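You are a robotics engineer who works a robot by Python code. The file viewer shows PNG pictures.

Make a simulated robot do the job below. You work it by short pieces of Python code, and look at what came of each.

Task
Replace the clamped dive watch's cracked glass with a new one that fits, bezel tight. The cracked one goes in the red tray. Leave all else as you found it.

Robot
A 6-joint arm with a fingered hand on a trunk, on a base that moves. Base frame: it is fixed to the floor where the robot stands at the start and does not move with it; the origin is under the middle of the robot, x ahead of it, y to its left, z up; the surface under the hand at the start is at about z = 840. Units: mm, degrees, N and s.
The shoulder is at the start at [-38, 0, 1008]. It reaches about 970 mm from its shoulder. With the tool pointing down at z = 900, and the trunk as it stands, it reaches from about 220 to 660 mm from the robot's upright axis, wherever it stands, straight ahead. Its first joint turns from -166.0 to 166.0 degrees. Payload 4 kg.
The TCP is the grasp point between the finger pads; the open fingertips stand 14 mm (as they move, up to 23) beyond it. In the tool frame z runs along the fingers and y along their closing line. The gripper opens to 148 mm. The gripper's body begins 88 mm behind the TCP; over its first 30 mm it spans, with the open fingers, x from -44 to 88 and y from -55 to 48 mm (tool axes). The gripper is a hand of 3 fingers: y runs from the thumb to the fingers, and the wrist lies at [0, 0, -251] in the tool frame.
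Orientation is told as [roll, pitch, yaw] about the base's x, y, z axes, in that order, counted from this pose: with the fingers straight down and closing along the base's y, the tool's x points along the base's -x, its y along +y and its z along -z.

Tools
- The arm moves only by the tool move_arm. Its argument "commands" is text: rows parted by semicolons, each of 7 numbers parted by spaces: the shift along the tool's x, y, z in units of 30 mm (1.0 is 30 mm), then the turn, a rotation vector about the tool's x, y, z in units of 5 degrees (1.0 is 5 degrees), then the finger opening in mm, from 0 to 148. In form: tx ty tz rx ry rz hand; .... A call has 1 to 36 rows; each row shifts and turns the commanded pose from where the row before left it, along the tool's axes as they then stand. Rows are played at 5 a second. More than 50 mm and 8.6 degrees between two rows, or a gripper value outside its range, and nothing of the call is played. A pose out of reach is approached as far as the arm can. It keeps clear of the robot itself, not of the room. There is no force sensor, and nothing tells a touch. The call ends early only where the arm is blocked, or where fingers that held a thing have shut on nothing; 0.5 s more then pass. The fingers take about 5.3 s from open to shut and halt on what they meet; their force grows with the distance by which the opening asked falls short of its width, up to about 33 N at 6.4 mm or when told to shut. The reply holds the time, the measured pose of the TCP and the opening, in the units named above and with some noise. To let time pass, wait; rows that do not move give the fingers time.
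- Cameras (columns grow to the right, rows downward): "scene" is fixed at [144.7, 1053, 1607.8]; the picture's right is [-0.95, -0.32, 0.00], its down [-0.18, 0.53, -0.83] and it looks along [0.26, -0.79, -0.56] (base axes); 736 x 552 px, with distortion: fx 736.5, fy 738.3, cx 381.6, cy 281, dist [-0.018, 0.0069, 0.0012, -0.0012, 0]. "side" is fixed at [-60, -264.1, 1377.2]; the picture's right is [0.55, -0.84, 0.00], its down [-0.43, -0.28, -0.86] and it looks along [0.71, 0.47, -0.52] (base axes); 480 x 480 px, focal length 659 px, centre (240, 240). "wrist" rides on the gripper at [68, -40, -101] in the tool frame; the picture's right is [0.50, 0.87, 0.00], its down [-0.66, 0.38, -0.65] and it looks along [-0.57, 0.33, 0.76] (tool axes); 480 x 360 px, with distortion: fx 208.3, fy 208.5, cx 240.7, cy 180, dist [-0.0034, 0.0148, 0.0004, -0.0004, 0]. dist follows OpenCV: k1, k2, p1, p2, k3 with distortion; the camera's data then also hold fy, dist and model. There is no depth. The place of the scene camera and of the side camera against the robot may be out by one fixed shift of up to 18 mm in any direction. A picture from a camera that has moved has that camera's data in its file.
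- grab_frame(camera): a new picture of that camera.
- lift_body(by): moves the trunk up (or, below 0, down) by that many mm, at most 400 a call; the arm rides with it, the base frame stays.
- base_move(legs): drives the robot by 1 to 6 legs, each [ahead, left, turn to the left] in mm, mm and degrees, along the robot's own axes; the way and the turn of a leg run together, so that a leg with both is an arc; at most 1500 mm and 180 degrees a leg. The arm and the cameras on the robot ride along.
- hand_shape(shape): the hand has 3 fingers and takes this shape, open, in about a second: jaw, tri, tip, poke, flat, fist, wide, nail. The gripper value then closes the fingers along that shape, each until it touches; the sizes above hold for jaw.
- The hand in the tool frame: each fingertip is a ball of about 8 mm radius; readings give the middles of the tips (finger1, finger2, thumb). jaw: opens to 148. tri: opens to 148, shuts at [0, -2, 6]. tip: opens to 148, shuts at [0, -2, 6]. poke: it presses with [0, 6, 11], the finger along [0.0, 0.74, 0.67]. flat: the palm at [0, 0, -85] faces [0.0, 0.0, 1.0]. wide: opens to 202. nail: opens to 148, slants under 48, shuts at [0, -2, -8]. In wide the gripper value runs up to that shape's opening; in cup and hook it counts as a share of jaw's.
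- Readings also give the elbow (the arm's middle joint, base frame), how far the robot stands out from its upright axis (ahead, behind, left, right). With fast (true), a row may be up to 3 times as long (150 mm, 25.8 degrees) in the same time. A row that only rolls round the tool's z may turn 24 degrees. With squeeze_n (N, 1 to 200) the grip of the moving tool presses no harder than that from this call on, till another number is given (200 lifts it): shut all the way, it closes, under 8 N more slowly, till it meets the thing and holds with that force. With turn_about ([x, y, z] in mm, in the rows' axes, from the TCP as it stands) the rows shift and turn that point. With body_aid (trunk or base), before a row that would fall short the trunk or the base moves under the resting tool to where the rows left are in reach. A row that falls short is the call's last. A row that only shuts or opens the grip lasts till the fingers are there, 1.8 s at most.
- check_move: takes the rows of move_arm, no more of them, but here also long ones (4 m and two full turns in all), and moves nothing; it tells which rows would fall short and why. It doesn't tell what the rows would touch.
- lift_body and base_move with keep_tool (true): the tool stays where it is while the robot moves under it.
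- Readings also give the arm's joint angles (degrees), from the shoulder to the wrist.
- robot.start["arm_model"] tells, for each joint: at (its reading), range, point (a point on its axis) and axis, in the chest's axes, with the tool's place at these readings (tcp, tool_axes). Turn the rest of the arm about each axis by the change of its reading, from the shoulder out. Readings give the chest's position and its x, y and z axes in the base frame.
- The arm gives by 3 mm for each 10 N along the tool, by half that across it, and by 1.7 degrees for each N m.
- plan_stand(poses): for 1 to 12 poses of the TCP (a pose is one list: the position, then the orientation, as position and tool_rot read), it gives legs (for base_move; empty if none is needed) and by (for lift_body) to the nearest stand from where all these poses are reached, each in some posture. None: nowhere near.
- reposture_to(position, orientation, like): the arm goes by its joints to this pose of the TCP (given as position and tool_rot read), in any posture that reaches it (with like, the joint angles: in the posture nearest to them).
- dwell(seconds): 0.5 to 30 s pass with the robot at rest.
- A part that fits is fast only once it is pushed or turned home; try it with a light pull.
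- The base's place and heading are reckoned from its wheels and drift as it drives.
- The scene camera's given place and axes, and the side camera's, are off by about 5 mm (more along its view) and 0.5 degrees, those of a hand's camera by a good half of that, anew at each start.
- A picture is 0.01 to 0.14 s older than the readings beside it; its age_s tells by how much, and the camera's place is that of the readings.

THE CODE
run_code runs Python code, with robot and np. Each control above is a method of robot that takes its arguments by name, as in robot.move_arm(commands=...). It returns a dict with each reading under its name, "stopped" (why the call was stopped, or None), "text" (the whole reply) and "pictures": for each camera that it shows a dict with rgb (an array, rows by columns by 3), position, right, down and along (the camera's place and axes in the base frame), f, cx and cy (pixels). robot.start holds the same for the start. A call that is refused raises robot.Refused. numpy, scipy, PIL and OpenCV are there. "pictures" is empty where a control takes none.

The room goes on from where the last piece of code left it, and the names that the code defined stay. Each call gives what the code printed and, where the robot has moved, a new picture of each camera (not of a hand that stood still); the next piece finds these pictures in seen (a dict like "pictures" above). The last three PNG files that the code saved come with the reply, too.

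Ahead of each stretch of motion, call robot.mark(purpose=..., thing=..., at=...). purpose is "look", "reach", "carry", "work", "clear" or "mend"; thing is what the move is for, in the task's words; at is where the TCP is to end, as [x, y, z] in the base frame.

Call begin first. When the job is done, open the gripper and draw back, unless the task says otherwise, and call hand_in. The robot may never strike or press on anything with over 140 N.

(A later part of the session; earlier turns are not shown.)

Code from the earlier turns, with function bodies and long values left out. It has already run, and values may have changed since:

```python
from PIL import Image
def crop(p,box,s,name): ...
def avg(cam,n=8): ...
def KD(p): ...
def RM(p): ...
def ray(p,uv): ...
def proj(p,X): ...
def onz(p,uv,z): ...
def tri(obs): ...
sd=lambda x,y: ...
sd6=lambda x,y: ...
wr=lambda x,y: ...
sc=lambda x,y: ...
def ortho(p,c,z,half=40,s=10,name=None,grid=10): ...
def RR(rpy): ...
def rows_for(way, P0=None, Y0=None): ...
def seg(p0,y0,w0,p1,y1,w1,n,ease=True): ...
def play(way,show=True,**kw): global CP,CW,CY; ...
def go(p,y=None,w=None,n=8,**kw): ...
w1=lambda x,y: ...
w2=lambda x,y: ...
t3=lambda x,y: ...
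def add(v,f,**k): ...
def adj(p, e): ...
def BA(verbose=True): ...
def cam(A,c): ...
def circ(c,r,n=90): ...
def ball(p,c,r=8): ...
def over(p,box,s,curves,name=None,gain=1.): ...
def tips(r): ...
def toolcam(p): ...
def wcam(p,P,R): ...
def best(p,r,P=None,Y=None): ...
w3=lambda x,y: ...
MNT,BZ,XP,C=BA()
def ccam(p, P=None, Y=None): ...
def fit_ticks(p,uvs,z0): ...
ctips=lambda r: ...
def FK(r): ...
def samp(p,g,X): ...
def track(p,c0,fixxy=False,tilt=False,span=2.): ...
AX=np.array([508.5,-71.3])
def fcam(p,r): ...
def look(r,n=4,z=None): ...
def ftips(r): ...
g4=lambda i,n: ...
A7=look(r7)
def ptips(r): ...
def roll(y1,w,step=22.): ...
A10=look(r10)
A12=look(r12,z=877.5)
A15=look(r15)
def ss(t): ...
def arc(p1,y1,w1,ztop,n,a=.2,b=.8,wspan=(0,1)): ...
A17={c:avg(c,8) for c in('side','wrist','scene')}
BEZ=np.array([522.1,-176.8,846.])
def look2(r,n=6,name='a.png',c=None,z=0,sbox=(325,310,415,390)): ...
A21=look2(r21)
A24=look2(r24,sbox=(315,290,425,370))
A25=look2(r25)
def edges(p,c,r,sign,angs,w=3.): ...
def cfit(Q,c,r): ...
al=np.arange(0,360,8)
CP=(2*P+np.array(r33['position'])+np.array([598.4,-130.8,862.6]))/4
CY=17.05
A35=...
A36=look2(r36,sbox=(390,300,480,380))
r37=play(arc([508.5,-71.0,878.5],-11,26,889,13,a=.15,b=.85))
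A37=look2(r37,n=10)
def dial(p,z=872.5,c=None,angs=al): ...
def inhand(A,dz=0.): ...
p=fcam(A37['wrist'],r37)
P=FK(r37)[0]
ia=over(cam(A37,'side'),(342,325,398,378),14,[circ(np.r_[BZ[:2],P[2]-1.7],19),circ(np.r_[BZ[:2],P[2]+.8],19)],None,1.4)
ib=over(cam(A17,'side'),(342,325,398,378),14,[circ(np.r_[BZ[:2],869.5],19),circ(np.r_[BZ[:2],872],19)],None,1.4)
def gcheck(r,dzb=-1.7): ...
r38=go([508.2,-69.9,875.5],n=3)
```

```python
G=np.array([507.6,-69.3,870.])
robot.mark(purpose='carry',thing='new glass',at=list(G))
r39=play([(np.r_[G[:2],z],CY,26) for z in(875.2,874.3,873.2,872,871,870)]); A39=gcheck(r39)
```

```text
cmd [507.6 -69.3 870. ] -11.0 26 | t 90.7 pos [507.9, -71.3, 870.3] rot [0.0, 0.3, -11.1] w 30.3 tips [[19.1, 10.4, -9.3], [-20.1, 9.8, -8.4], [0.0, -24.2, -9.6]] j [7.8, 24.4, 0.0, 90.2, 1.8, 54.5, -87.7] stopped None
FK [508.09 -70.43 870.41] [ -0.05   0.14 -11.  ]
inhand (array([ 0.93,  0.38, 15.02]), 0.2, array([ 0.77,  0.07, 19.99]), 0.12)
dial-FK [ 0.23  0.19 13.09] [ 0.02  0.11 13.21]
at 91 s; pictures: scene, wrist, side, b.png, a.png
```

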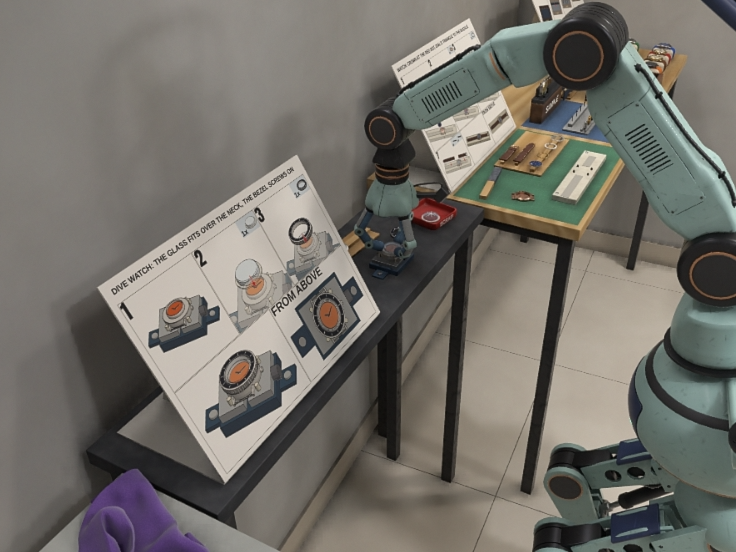

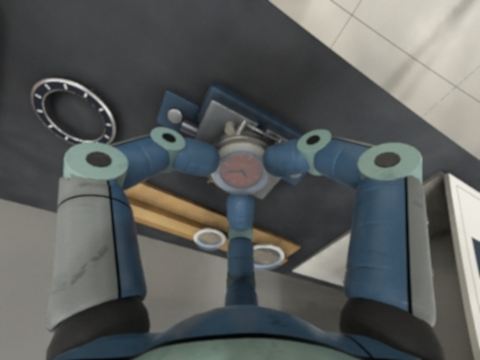

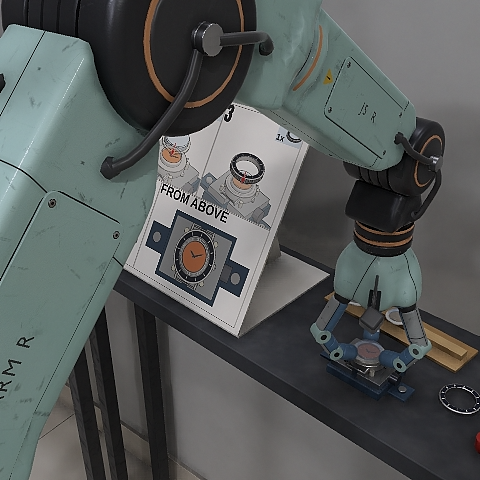

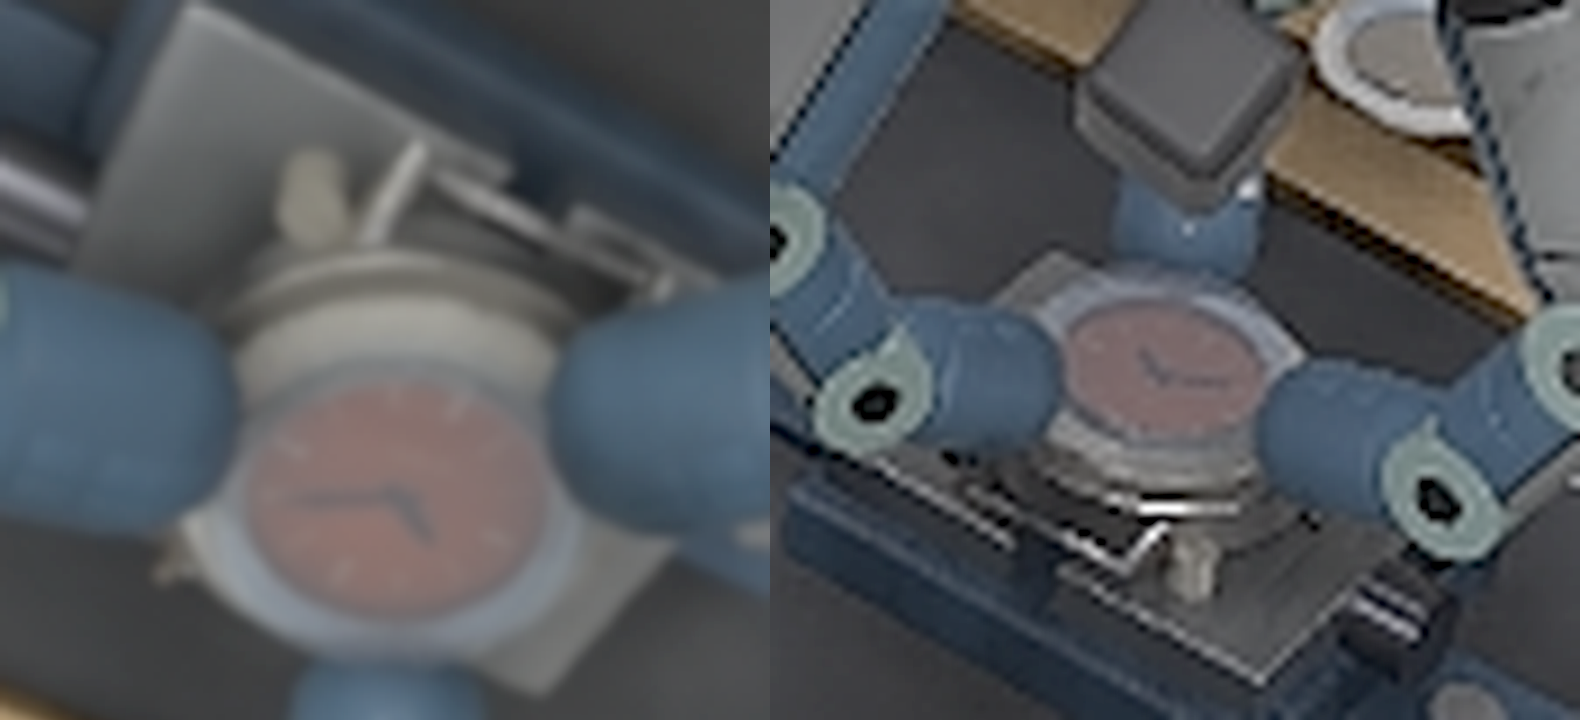

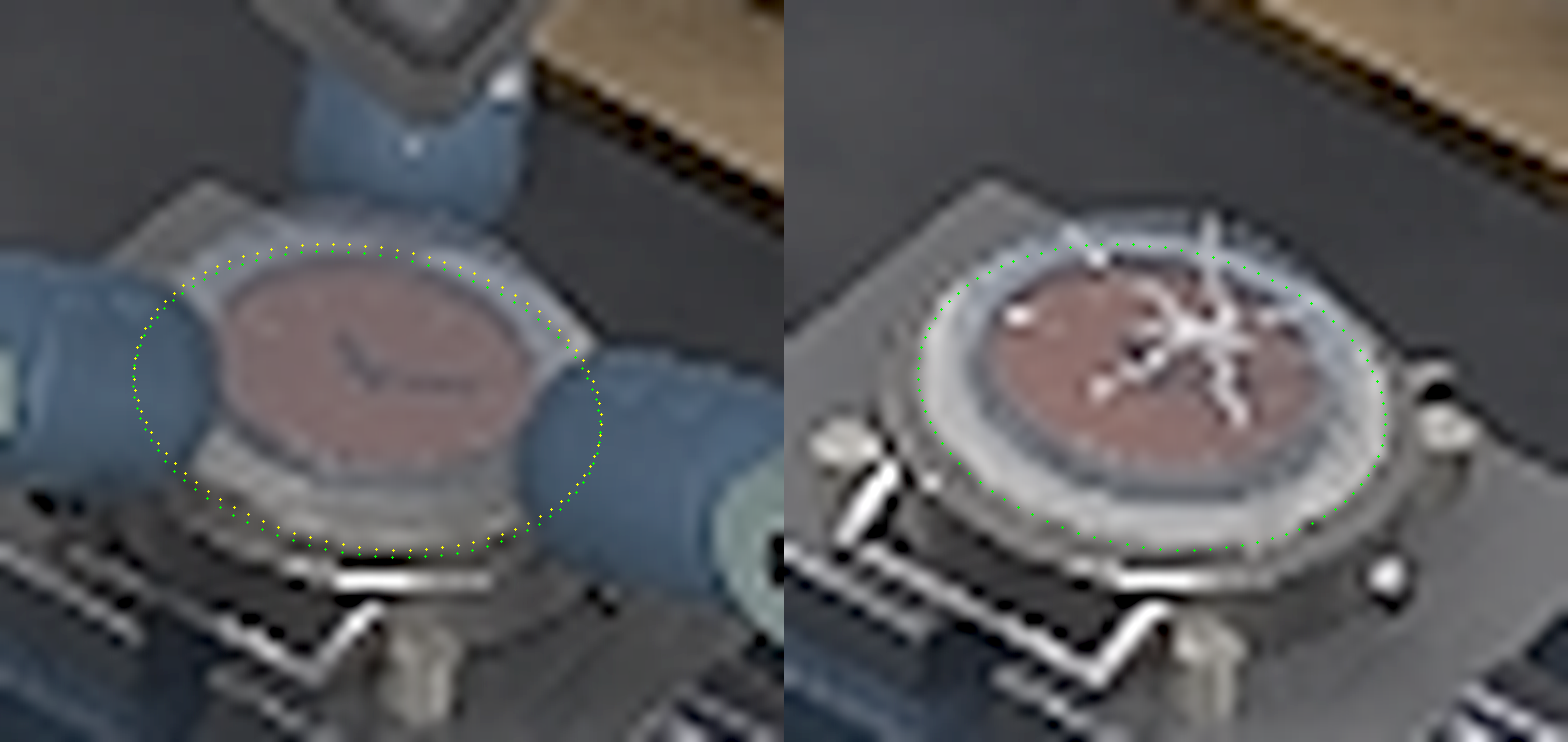

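```python
robot.mark(purpose='work',thing='new glass',at=[507.6,-69.3,867.3])
r40=go([507.6,-69.3,867.3],n=3); A40=gcheck(r40); Image.open('a.png').save('c.png')
robot.mark(purpose='clear',thing='new glass',at=[507.6,-69.3,871])
r41=play([(np.array([507.6,-69.3,869.5]),CY,34),(np.array([507.6,-69.3,870.5]),CY,42),(np.array([507.6,-69.3,871.]),CY,48)]); A41=gcheck(r41)
```

```text
cmd [507.6 -69.3 867.3] -11.0 26.0 | t 91.8 pos [508.1, -71.1, 869.3] rot [0.0, 0.2, -11.1] w 31.0 tips [[20.7, 10.7, -9.1], [-20.1, 10.2, -8.5], [0.0, -24.2, -9.6]] j [7.8, 24.5, 0.0, 90.2, 1.8, 54.3, -87.7] stopped None
FK [508.58 -70.45 869.53] [ -0.05   0.02 -11.  ]
inhand (array([ 0.88,  0.21, 14.94]), 0.21, array([ 0.61,  0.21, 19.73]), 0.19)
dial-FK [ 0.46  0.26 13.1 ] [ 0.13 -0.07 13.11]
cmd [507.6 -69.3 871. ] -11.0 48 | t 93.1 pos [506.8, -69.5, 869.7] rot [0.0, 0.3, -11.1] w 47.9 tips [[26.4, 16.4, -7.9], [-27.6, 16.3, -7.8], [0.3, -31.3, -8.7]] j [7.8, 24.4, 0.0, 90.2, 1.8, 54.6, -87.7] stopped None
FK [507.66 -70.36 870.37] [ -0.05   0.23 -11.  ]
inhand (array([ 0.55, -0.03, 15.22]), 0.26, array([ 0.12, -0.41, 19.52]), 0.26)
dial-FK [ 0.46  0.14 12.9 ] [ 0.33 -0.19 12.97]
at 93 s; pictures: scene, wrist, side, c.png, b.png, a.png
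```

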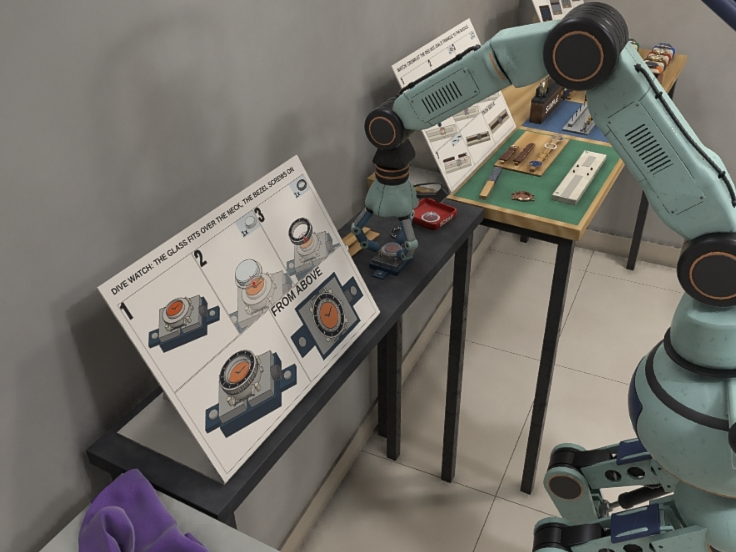

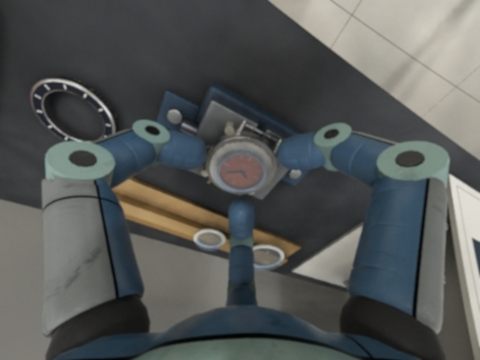

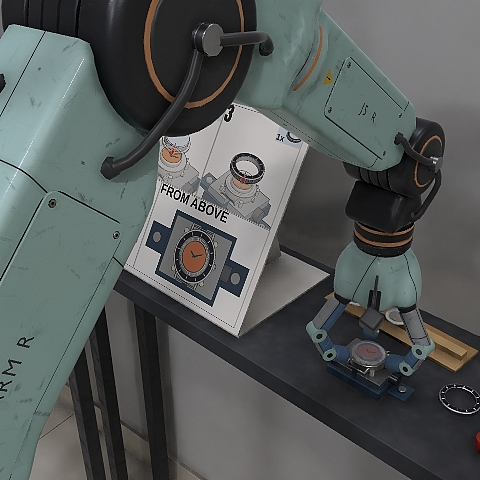

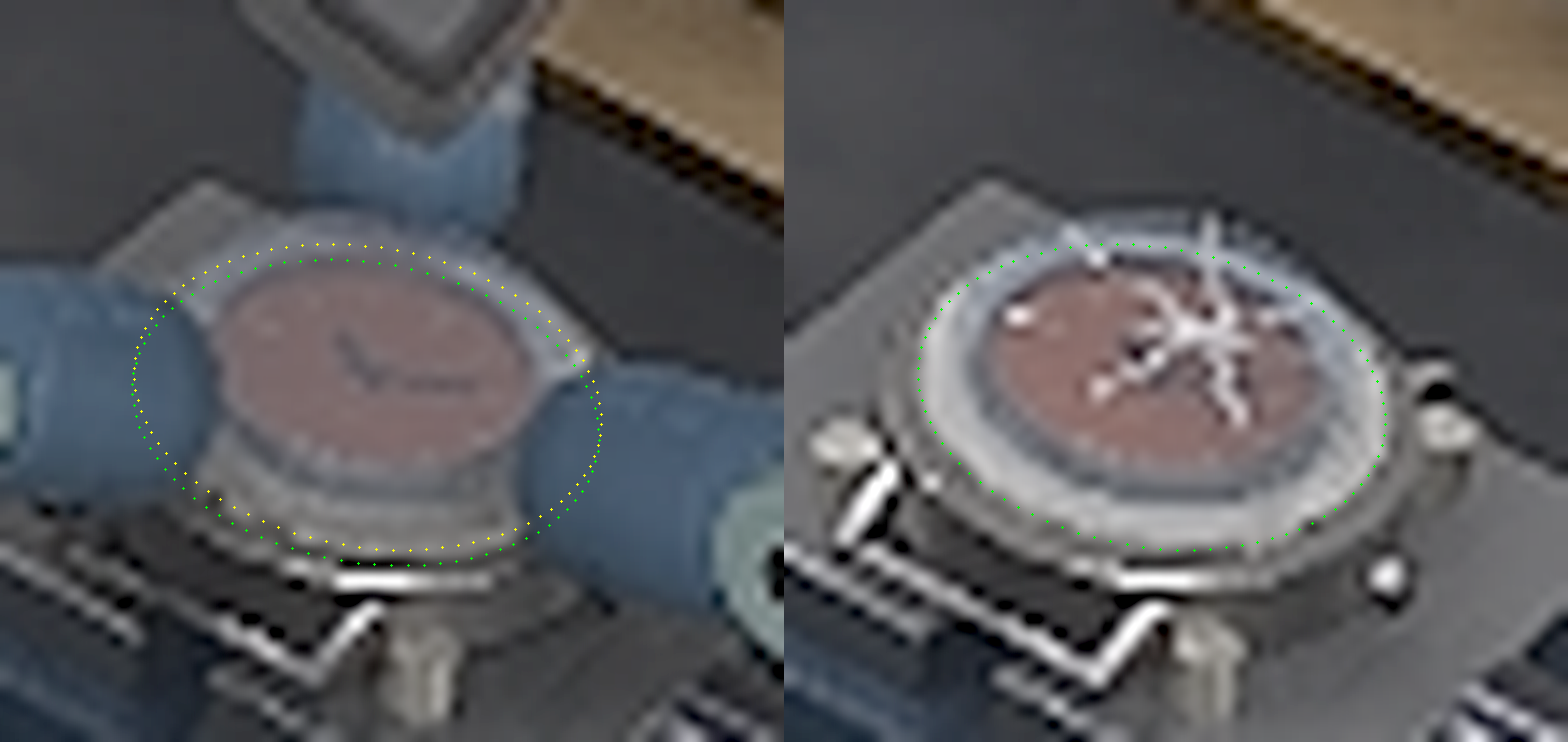

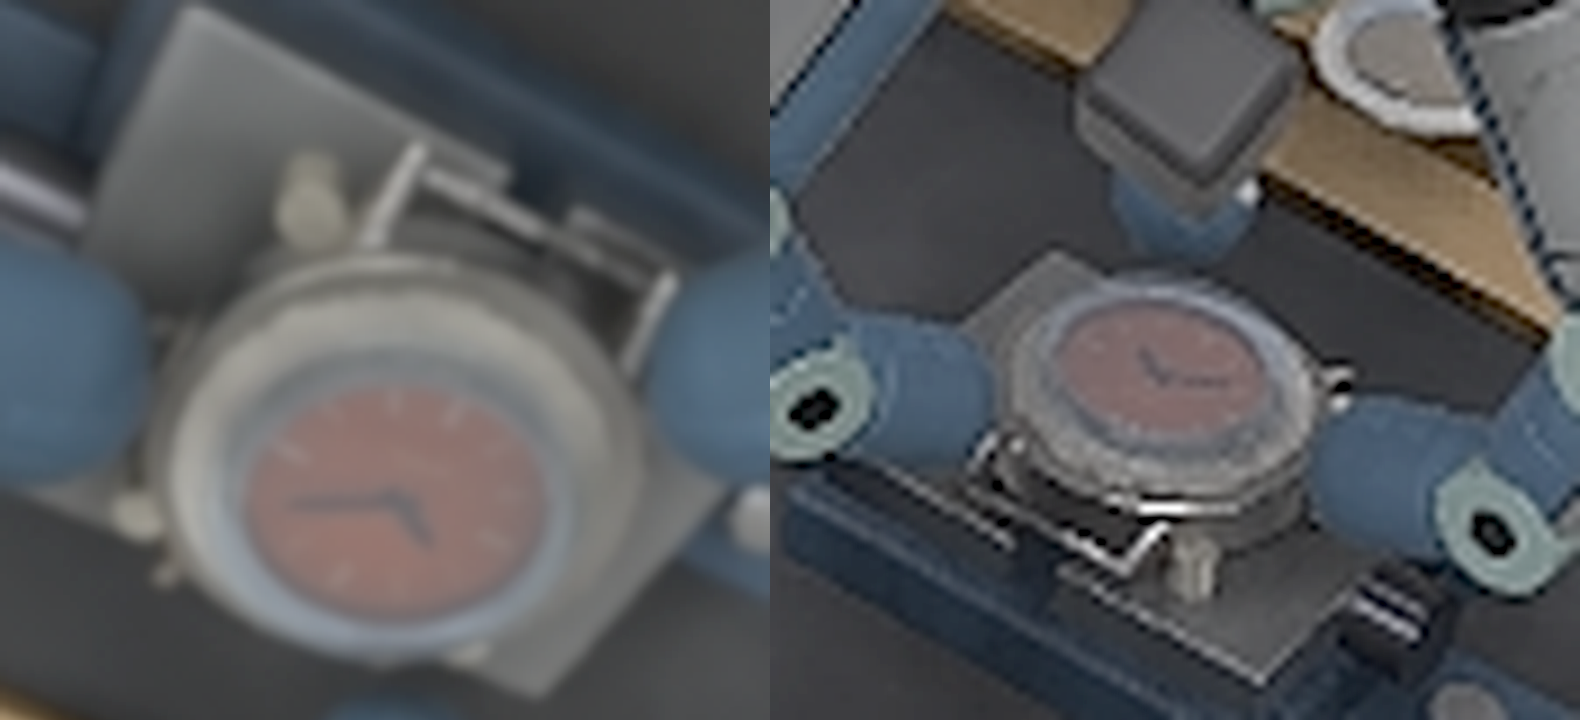

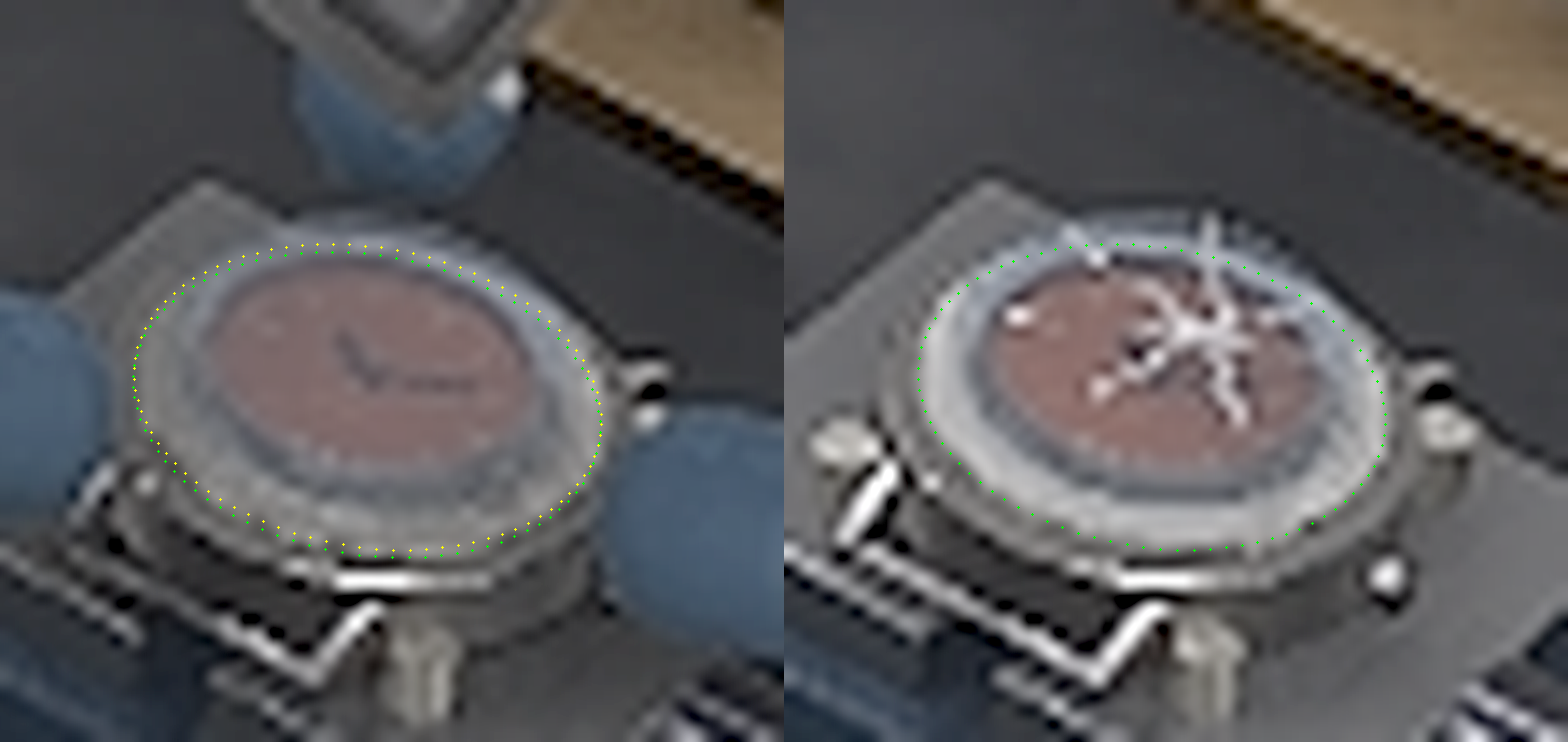

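```python
robot.mark(purpose='reach',thing='bezel',at=[*BEZ[:2],842])
r42=play(arc([522.4,-176.6,853],34,52,893,14,a=.22,b=.8)); A42={c:avg(c,8) for c in('side','wrist')}; p=fcam(A42['wrist'],r42); P=FK(r42)[0]
b,s=track(p,BEZ,span=3); print(FK(r42),b,s,b[:3]-P)
over(p,(130,70,350,240),5,[circ(b,22.7)],'a.png',1.3)
Image.fromarray(np.hstack([over(cam(A,'side'),(342,325,398,378),14,[circ(np.r_[BZ[:2],869.5],19)],None,1.4) for A in(A42,A17)])).save('b.png')
```

```text
cmd [ 522.4 -176.6  853. ] 34.0 52.0 | t 96.2 pos [522.8, -177.2, 853.1] rot [0.0, 0.3, 34.3] w 50.5 tips [[28.9, 17.3, -6.3], [-29.2, 17.1, -6.0], [0.4, -34.4, -6.5]] j [18.4, 31.4, 0.0, 81.1, 3.9, 57.2, -144.4] stopped None
(array([ 522.65, -177.72,  853.79]), array([ 0.05,  0.32, 34.2 ])) [ 521.69 -176.68  845.38    6.42    0.      0.  ] 78.2 [-0.95  1.03 -8.4 ]
at 96 s; pictures: scene, wrist, side, a.png, b.png
```

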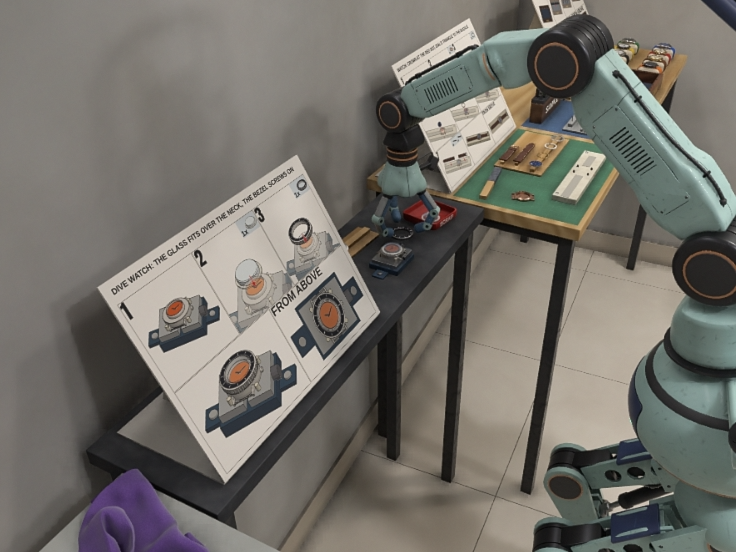

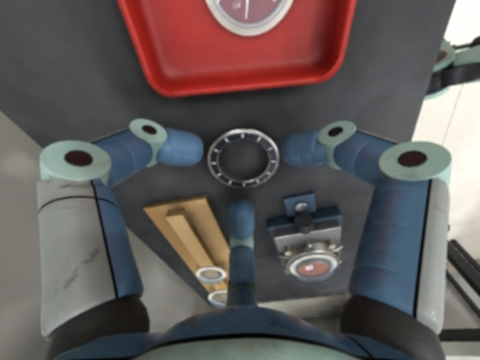

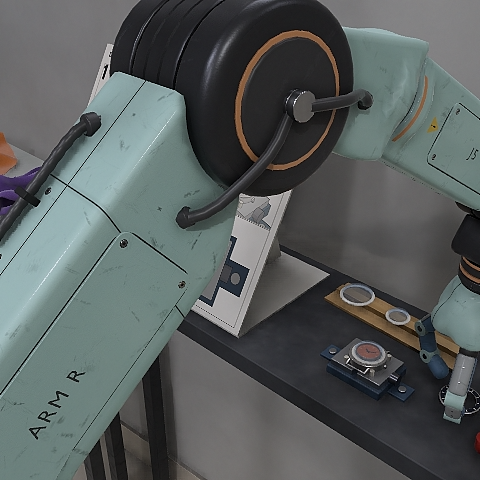

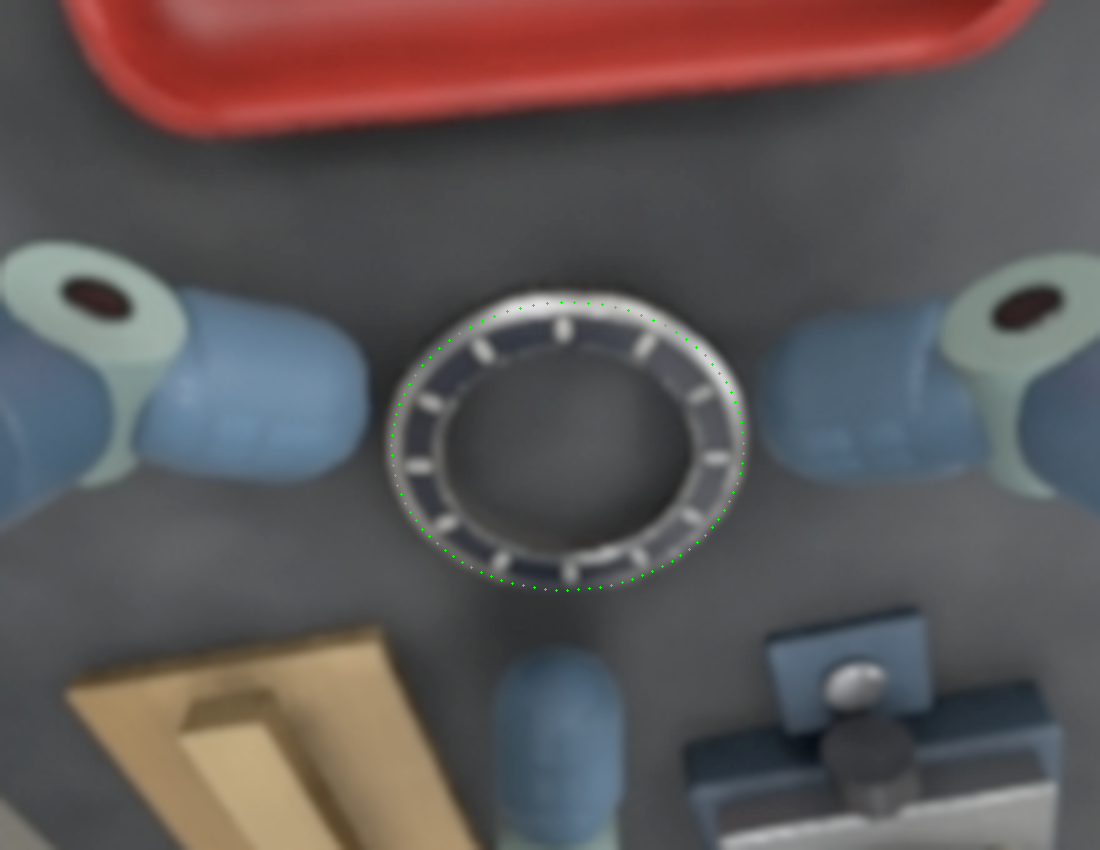

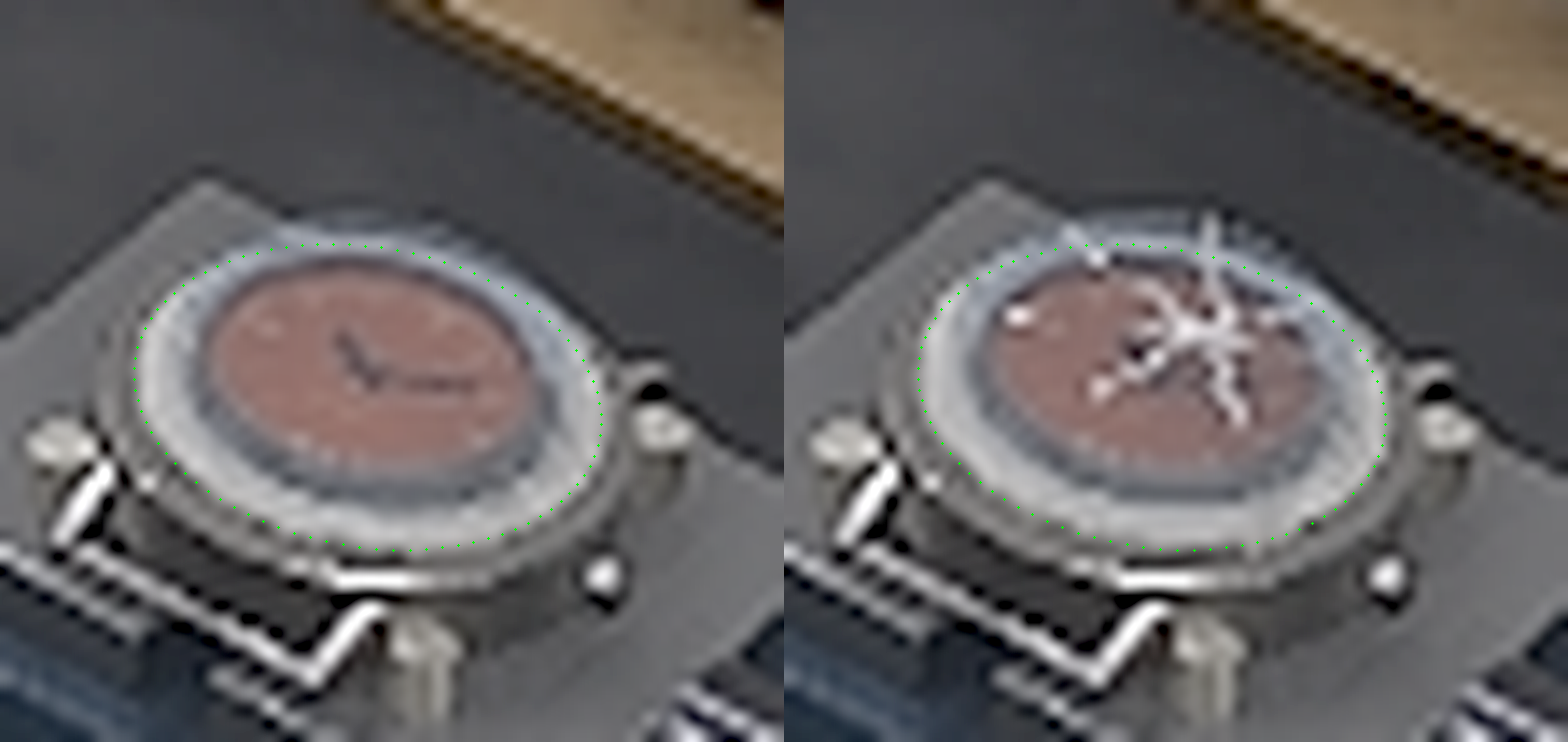

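```python
def bcheck(r,c,name='a.png',sbox=(390,350,480,430)):
    A=look2(r,n=6,name=name,sbox=sbox); p=fcam(A['wrist'],r); P=FK(r)[0]; b,s=track(p,c,span=3); bt,st=track(p,c,span=3,tilt=True); print('bezel',b[:4],s,'in hand',b[:3]-P,'tilt fit',bt[:3]-P,bt[4:],st); A['b']=b; return A
G=np.array([521.7,-175.4,840.0])
robot.mark(purpose='reach',thing='bezel',at=list(G))
r43=play([(np.r_[G[:2],z],CY,49) for z in(852,849.5,846.5,843.5,841.3,840)]); A43=bcheck(r43,BEZ)
```

```text
cmd [ 521.7 -175.4  840. ] 34.0 49 | t 97.8 pos [521.0, -176.0, 841.1] rot [-0.2, 0.2, 34.1] w 49.5 tips [[28.0, 17.0, -7.8], [-27.3, 17.4, -5.9], [-0.3, -31.8, -7.5]] j [18.2, 32.1, 0.0, 82.0, 3.9, 55.5, -144.2] stopped None
FK [ 521.8  -176.34  841.83] [-0.04  0.28 34.11]
bezel [ 521.59 -177.02  845.97    5.97] 92.6 in hand [-0.21 -0.67  4.14] tilt fit [-0.29 -0.87  4.38] [-0.6   0.21] 93.0
at 98 s; pictures: scene, wrist, side, a.png
```

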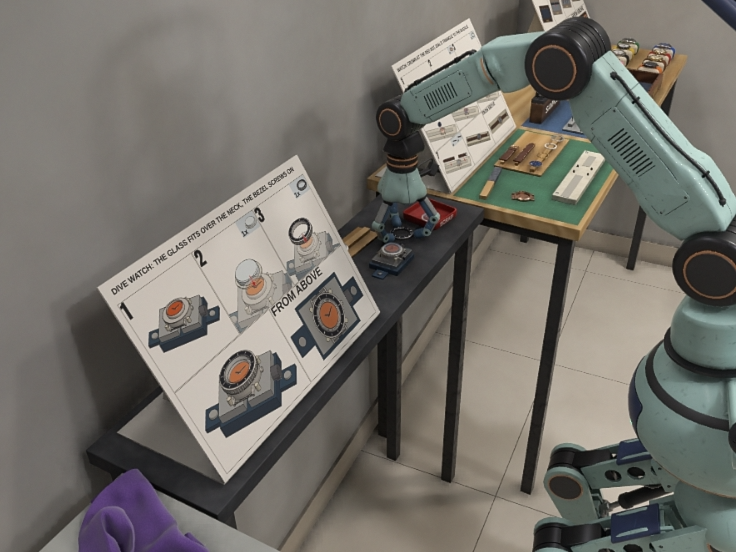

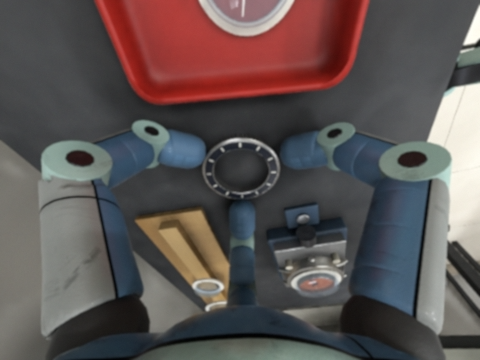

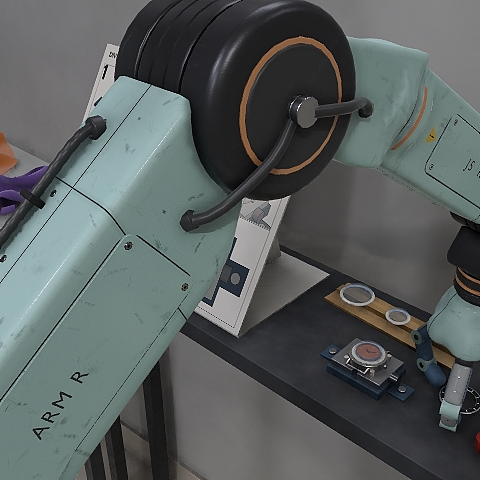

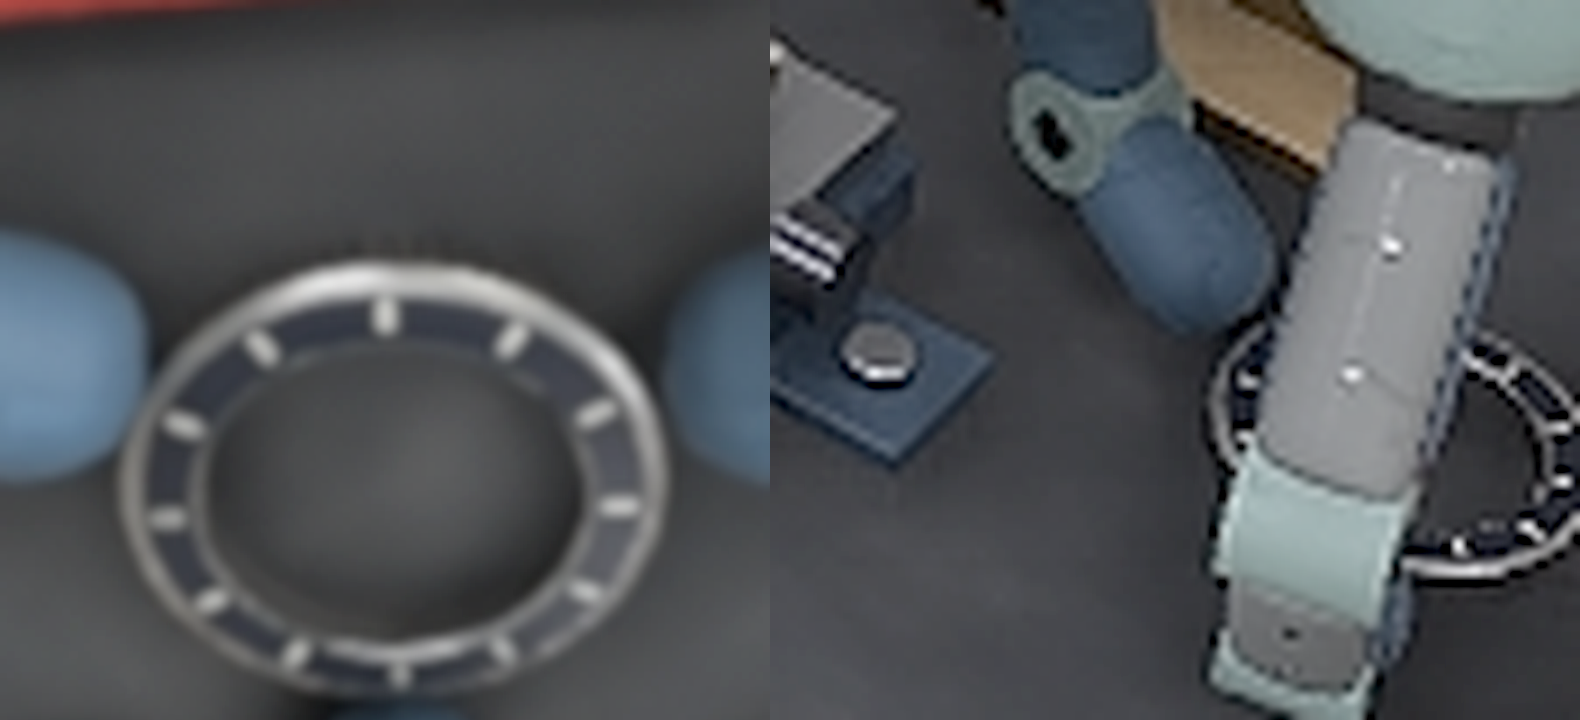

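```python
G=np.array([521.6,-175.7,839.4])
robot.mark(purpose='reach',thing='bezel',at=list(G))
r44=play([(G,CY,33),(G,CY,33),(G,CY,33)],squeeze_n=5); A44=bcheck(r44,BEZ,'b.png')
robot.mark(purpose='carry',thing='bezel',at=[*AX,873])
r45=go(CP+[0,0,10],n=5); A45=bcheck(r45,BEZ+[0,0,7])
```

```text
cmd [ 521.6 -175.7  839.4] 34.0 33 | t 99.0 pos [520.9, -176.1, 839.0] rot [-0.1, 0.2, 34.1] w 41.1 tips [[24.5, 14.0, -8.3], [-23.6, 14.1, -8.8], [-0.9, -29.9, -8.2]] j [18.2, 32.2, 0.0, 82.0, 3.9, 55.4, -144.2] stopped None
FK [ 522.01 -176.37  840.66] [-0.05  0.29 34.1 ]
bezel [ 522.46 -176.93  845.68    6.53] 81.7 in hand [ 0.45 -0.56  5.02] tilt fit [ 0.24 -0.99  5.47] [0.67 0.02] 82.0
cmd [ 521.6 -175.7  849.4] 34.0 33.0 | t 100.3 pos [522.3, -176.9, 849.7] rot [0.2, 0.2, 34.1] w 40.4 tips [[23.4, 13.7, -8.0], [-24.4, 12.9, -10.0], [-0.9, -29.9, -8.2]] j [18.3, 31.6, 0.0, 81.6, 3.9, 56.6, -144.3] stopped None
FK [ 521.41 -176.61  848.99] [ 0.13  0.39 34.16]
bezel [ 520.9  -178.77  854.07    9.47] 60.0 in hand [-0.51 -2.16  5.09] tilt fit [ 0.14 -0.9   3.16] [5.91 0.5 ] 84.8
at 100 s; pictures: scene, wrist, side, b.png, a.png
```

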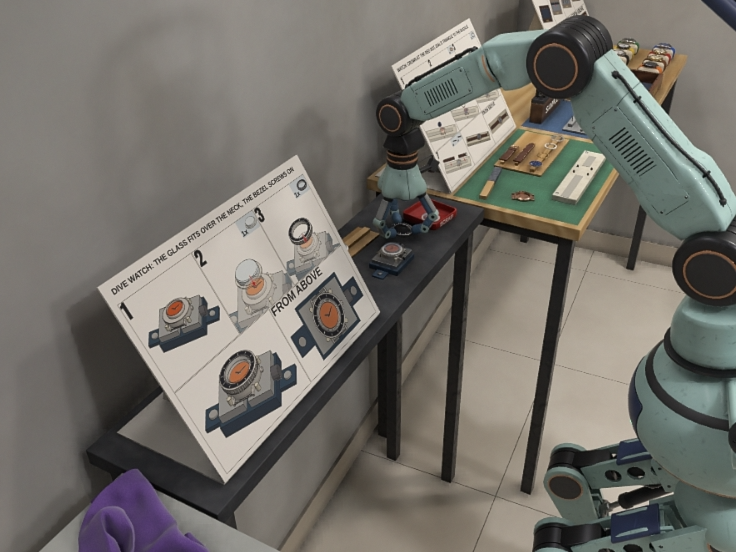

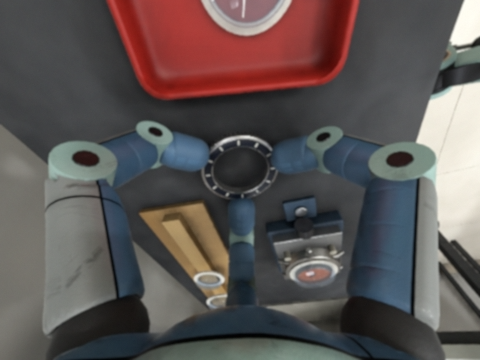

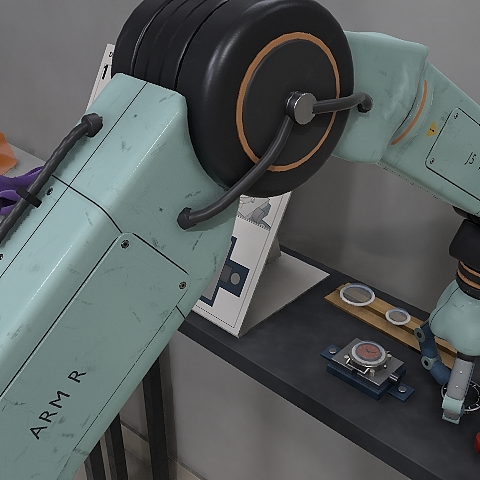

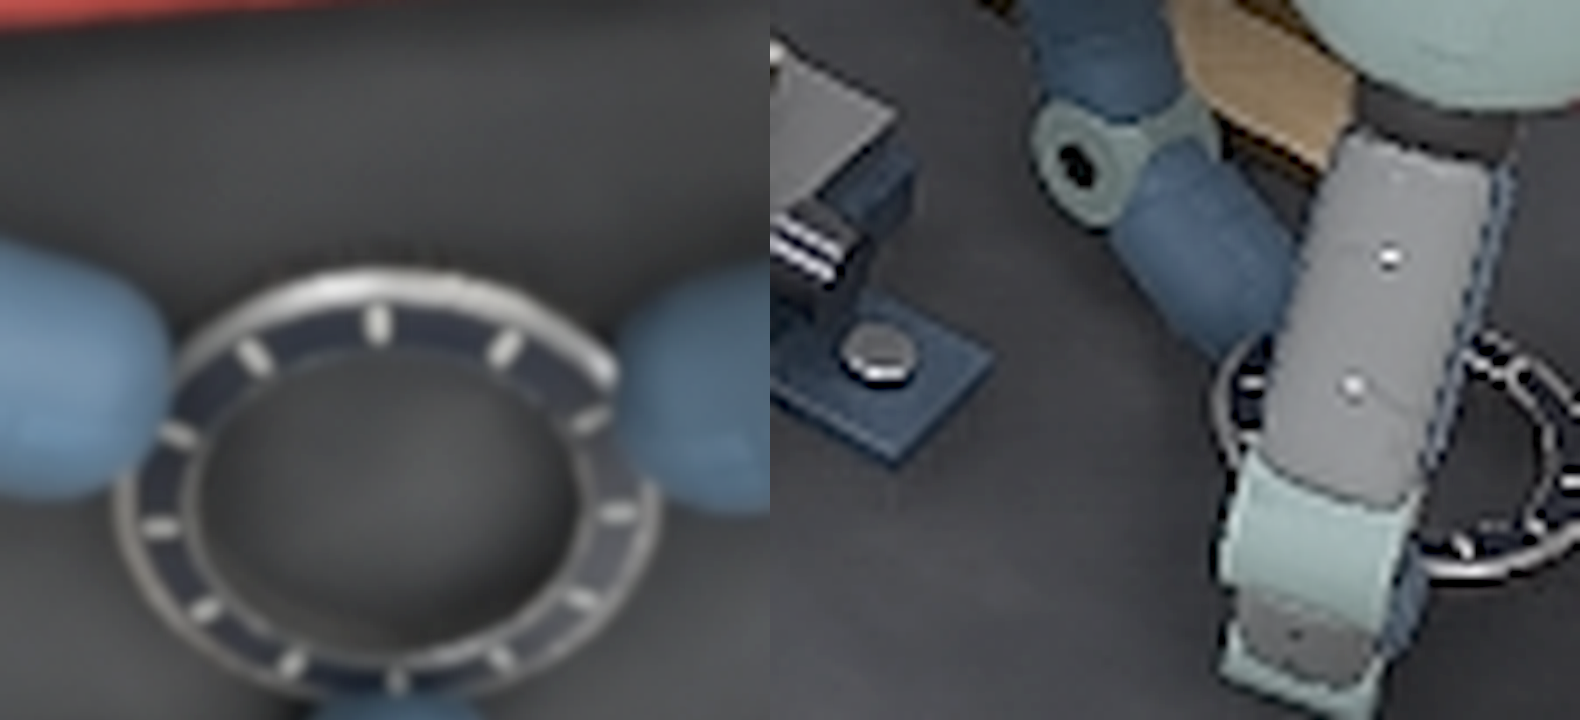

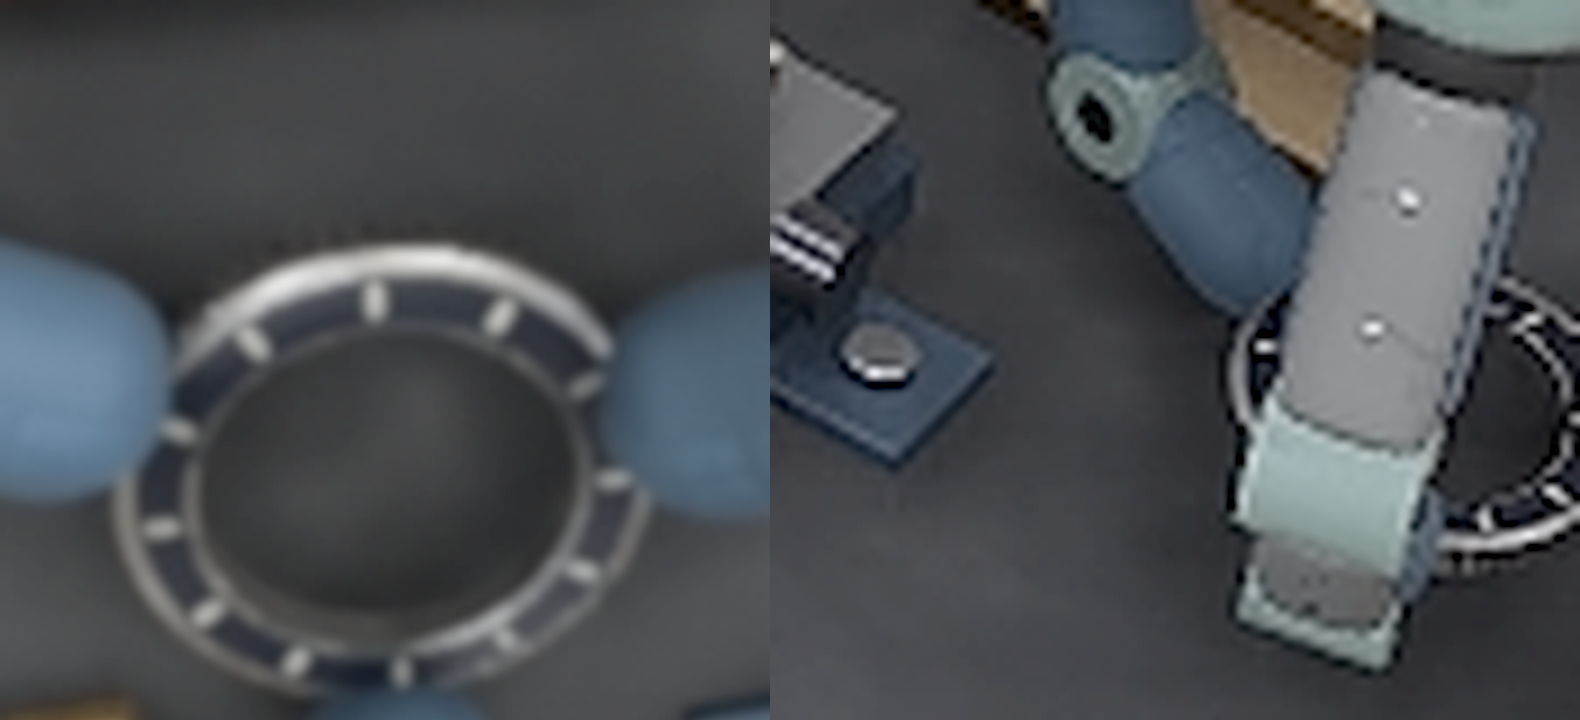

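```python
r46=robot.dwell(seconds=1.5); print(r46['fingertips'],r46['grip_width']); A46=bcheck(r46,BEZ+[0,0,7])
```

```text
[[23.4, 13.7, -8.0], [-24.4, 12.9, -10.0], [-0.9, -29.9, -8.2]] 40.4
FK [ 521.41 -176.61  848.99] [ 0.13  0.39 34.16]
bezel [ 520.91 -178.77  854.05    9.5 ] 58.2 in hand [-0.5  -2.17  5.07] tilt fit [ 0.28 -0.69  2.83] [6.16 0.66] 83.0
at 102 s; pictures: scene, wrist, side, a.png
```

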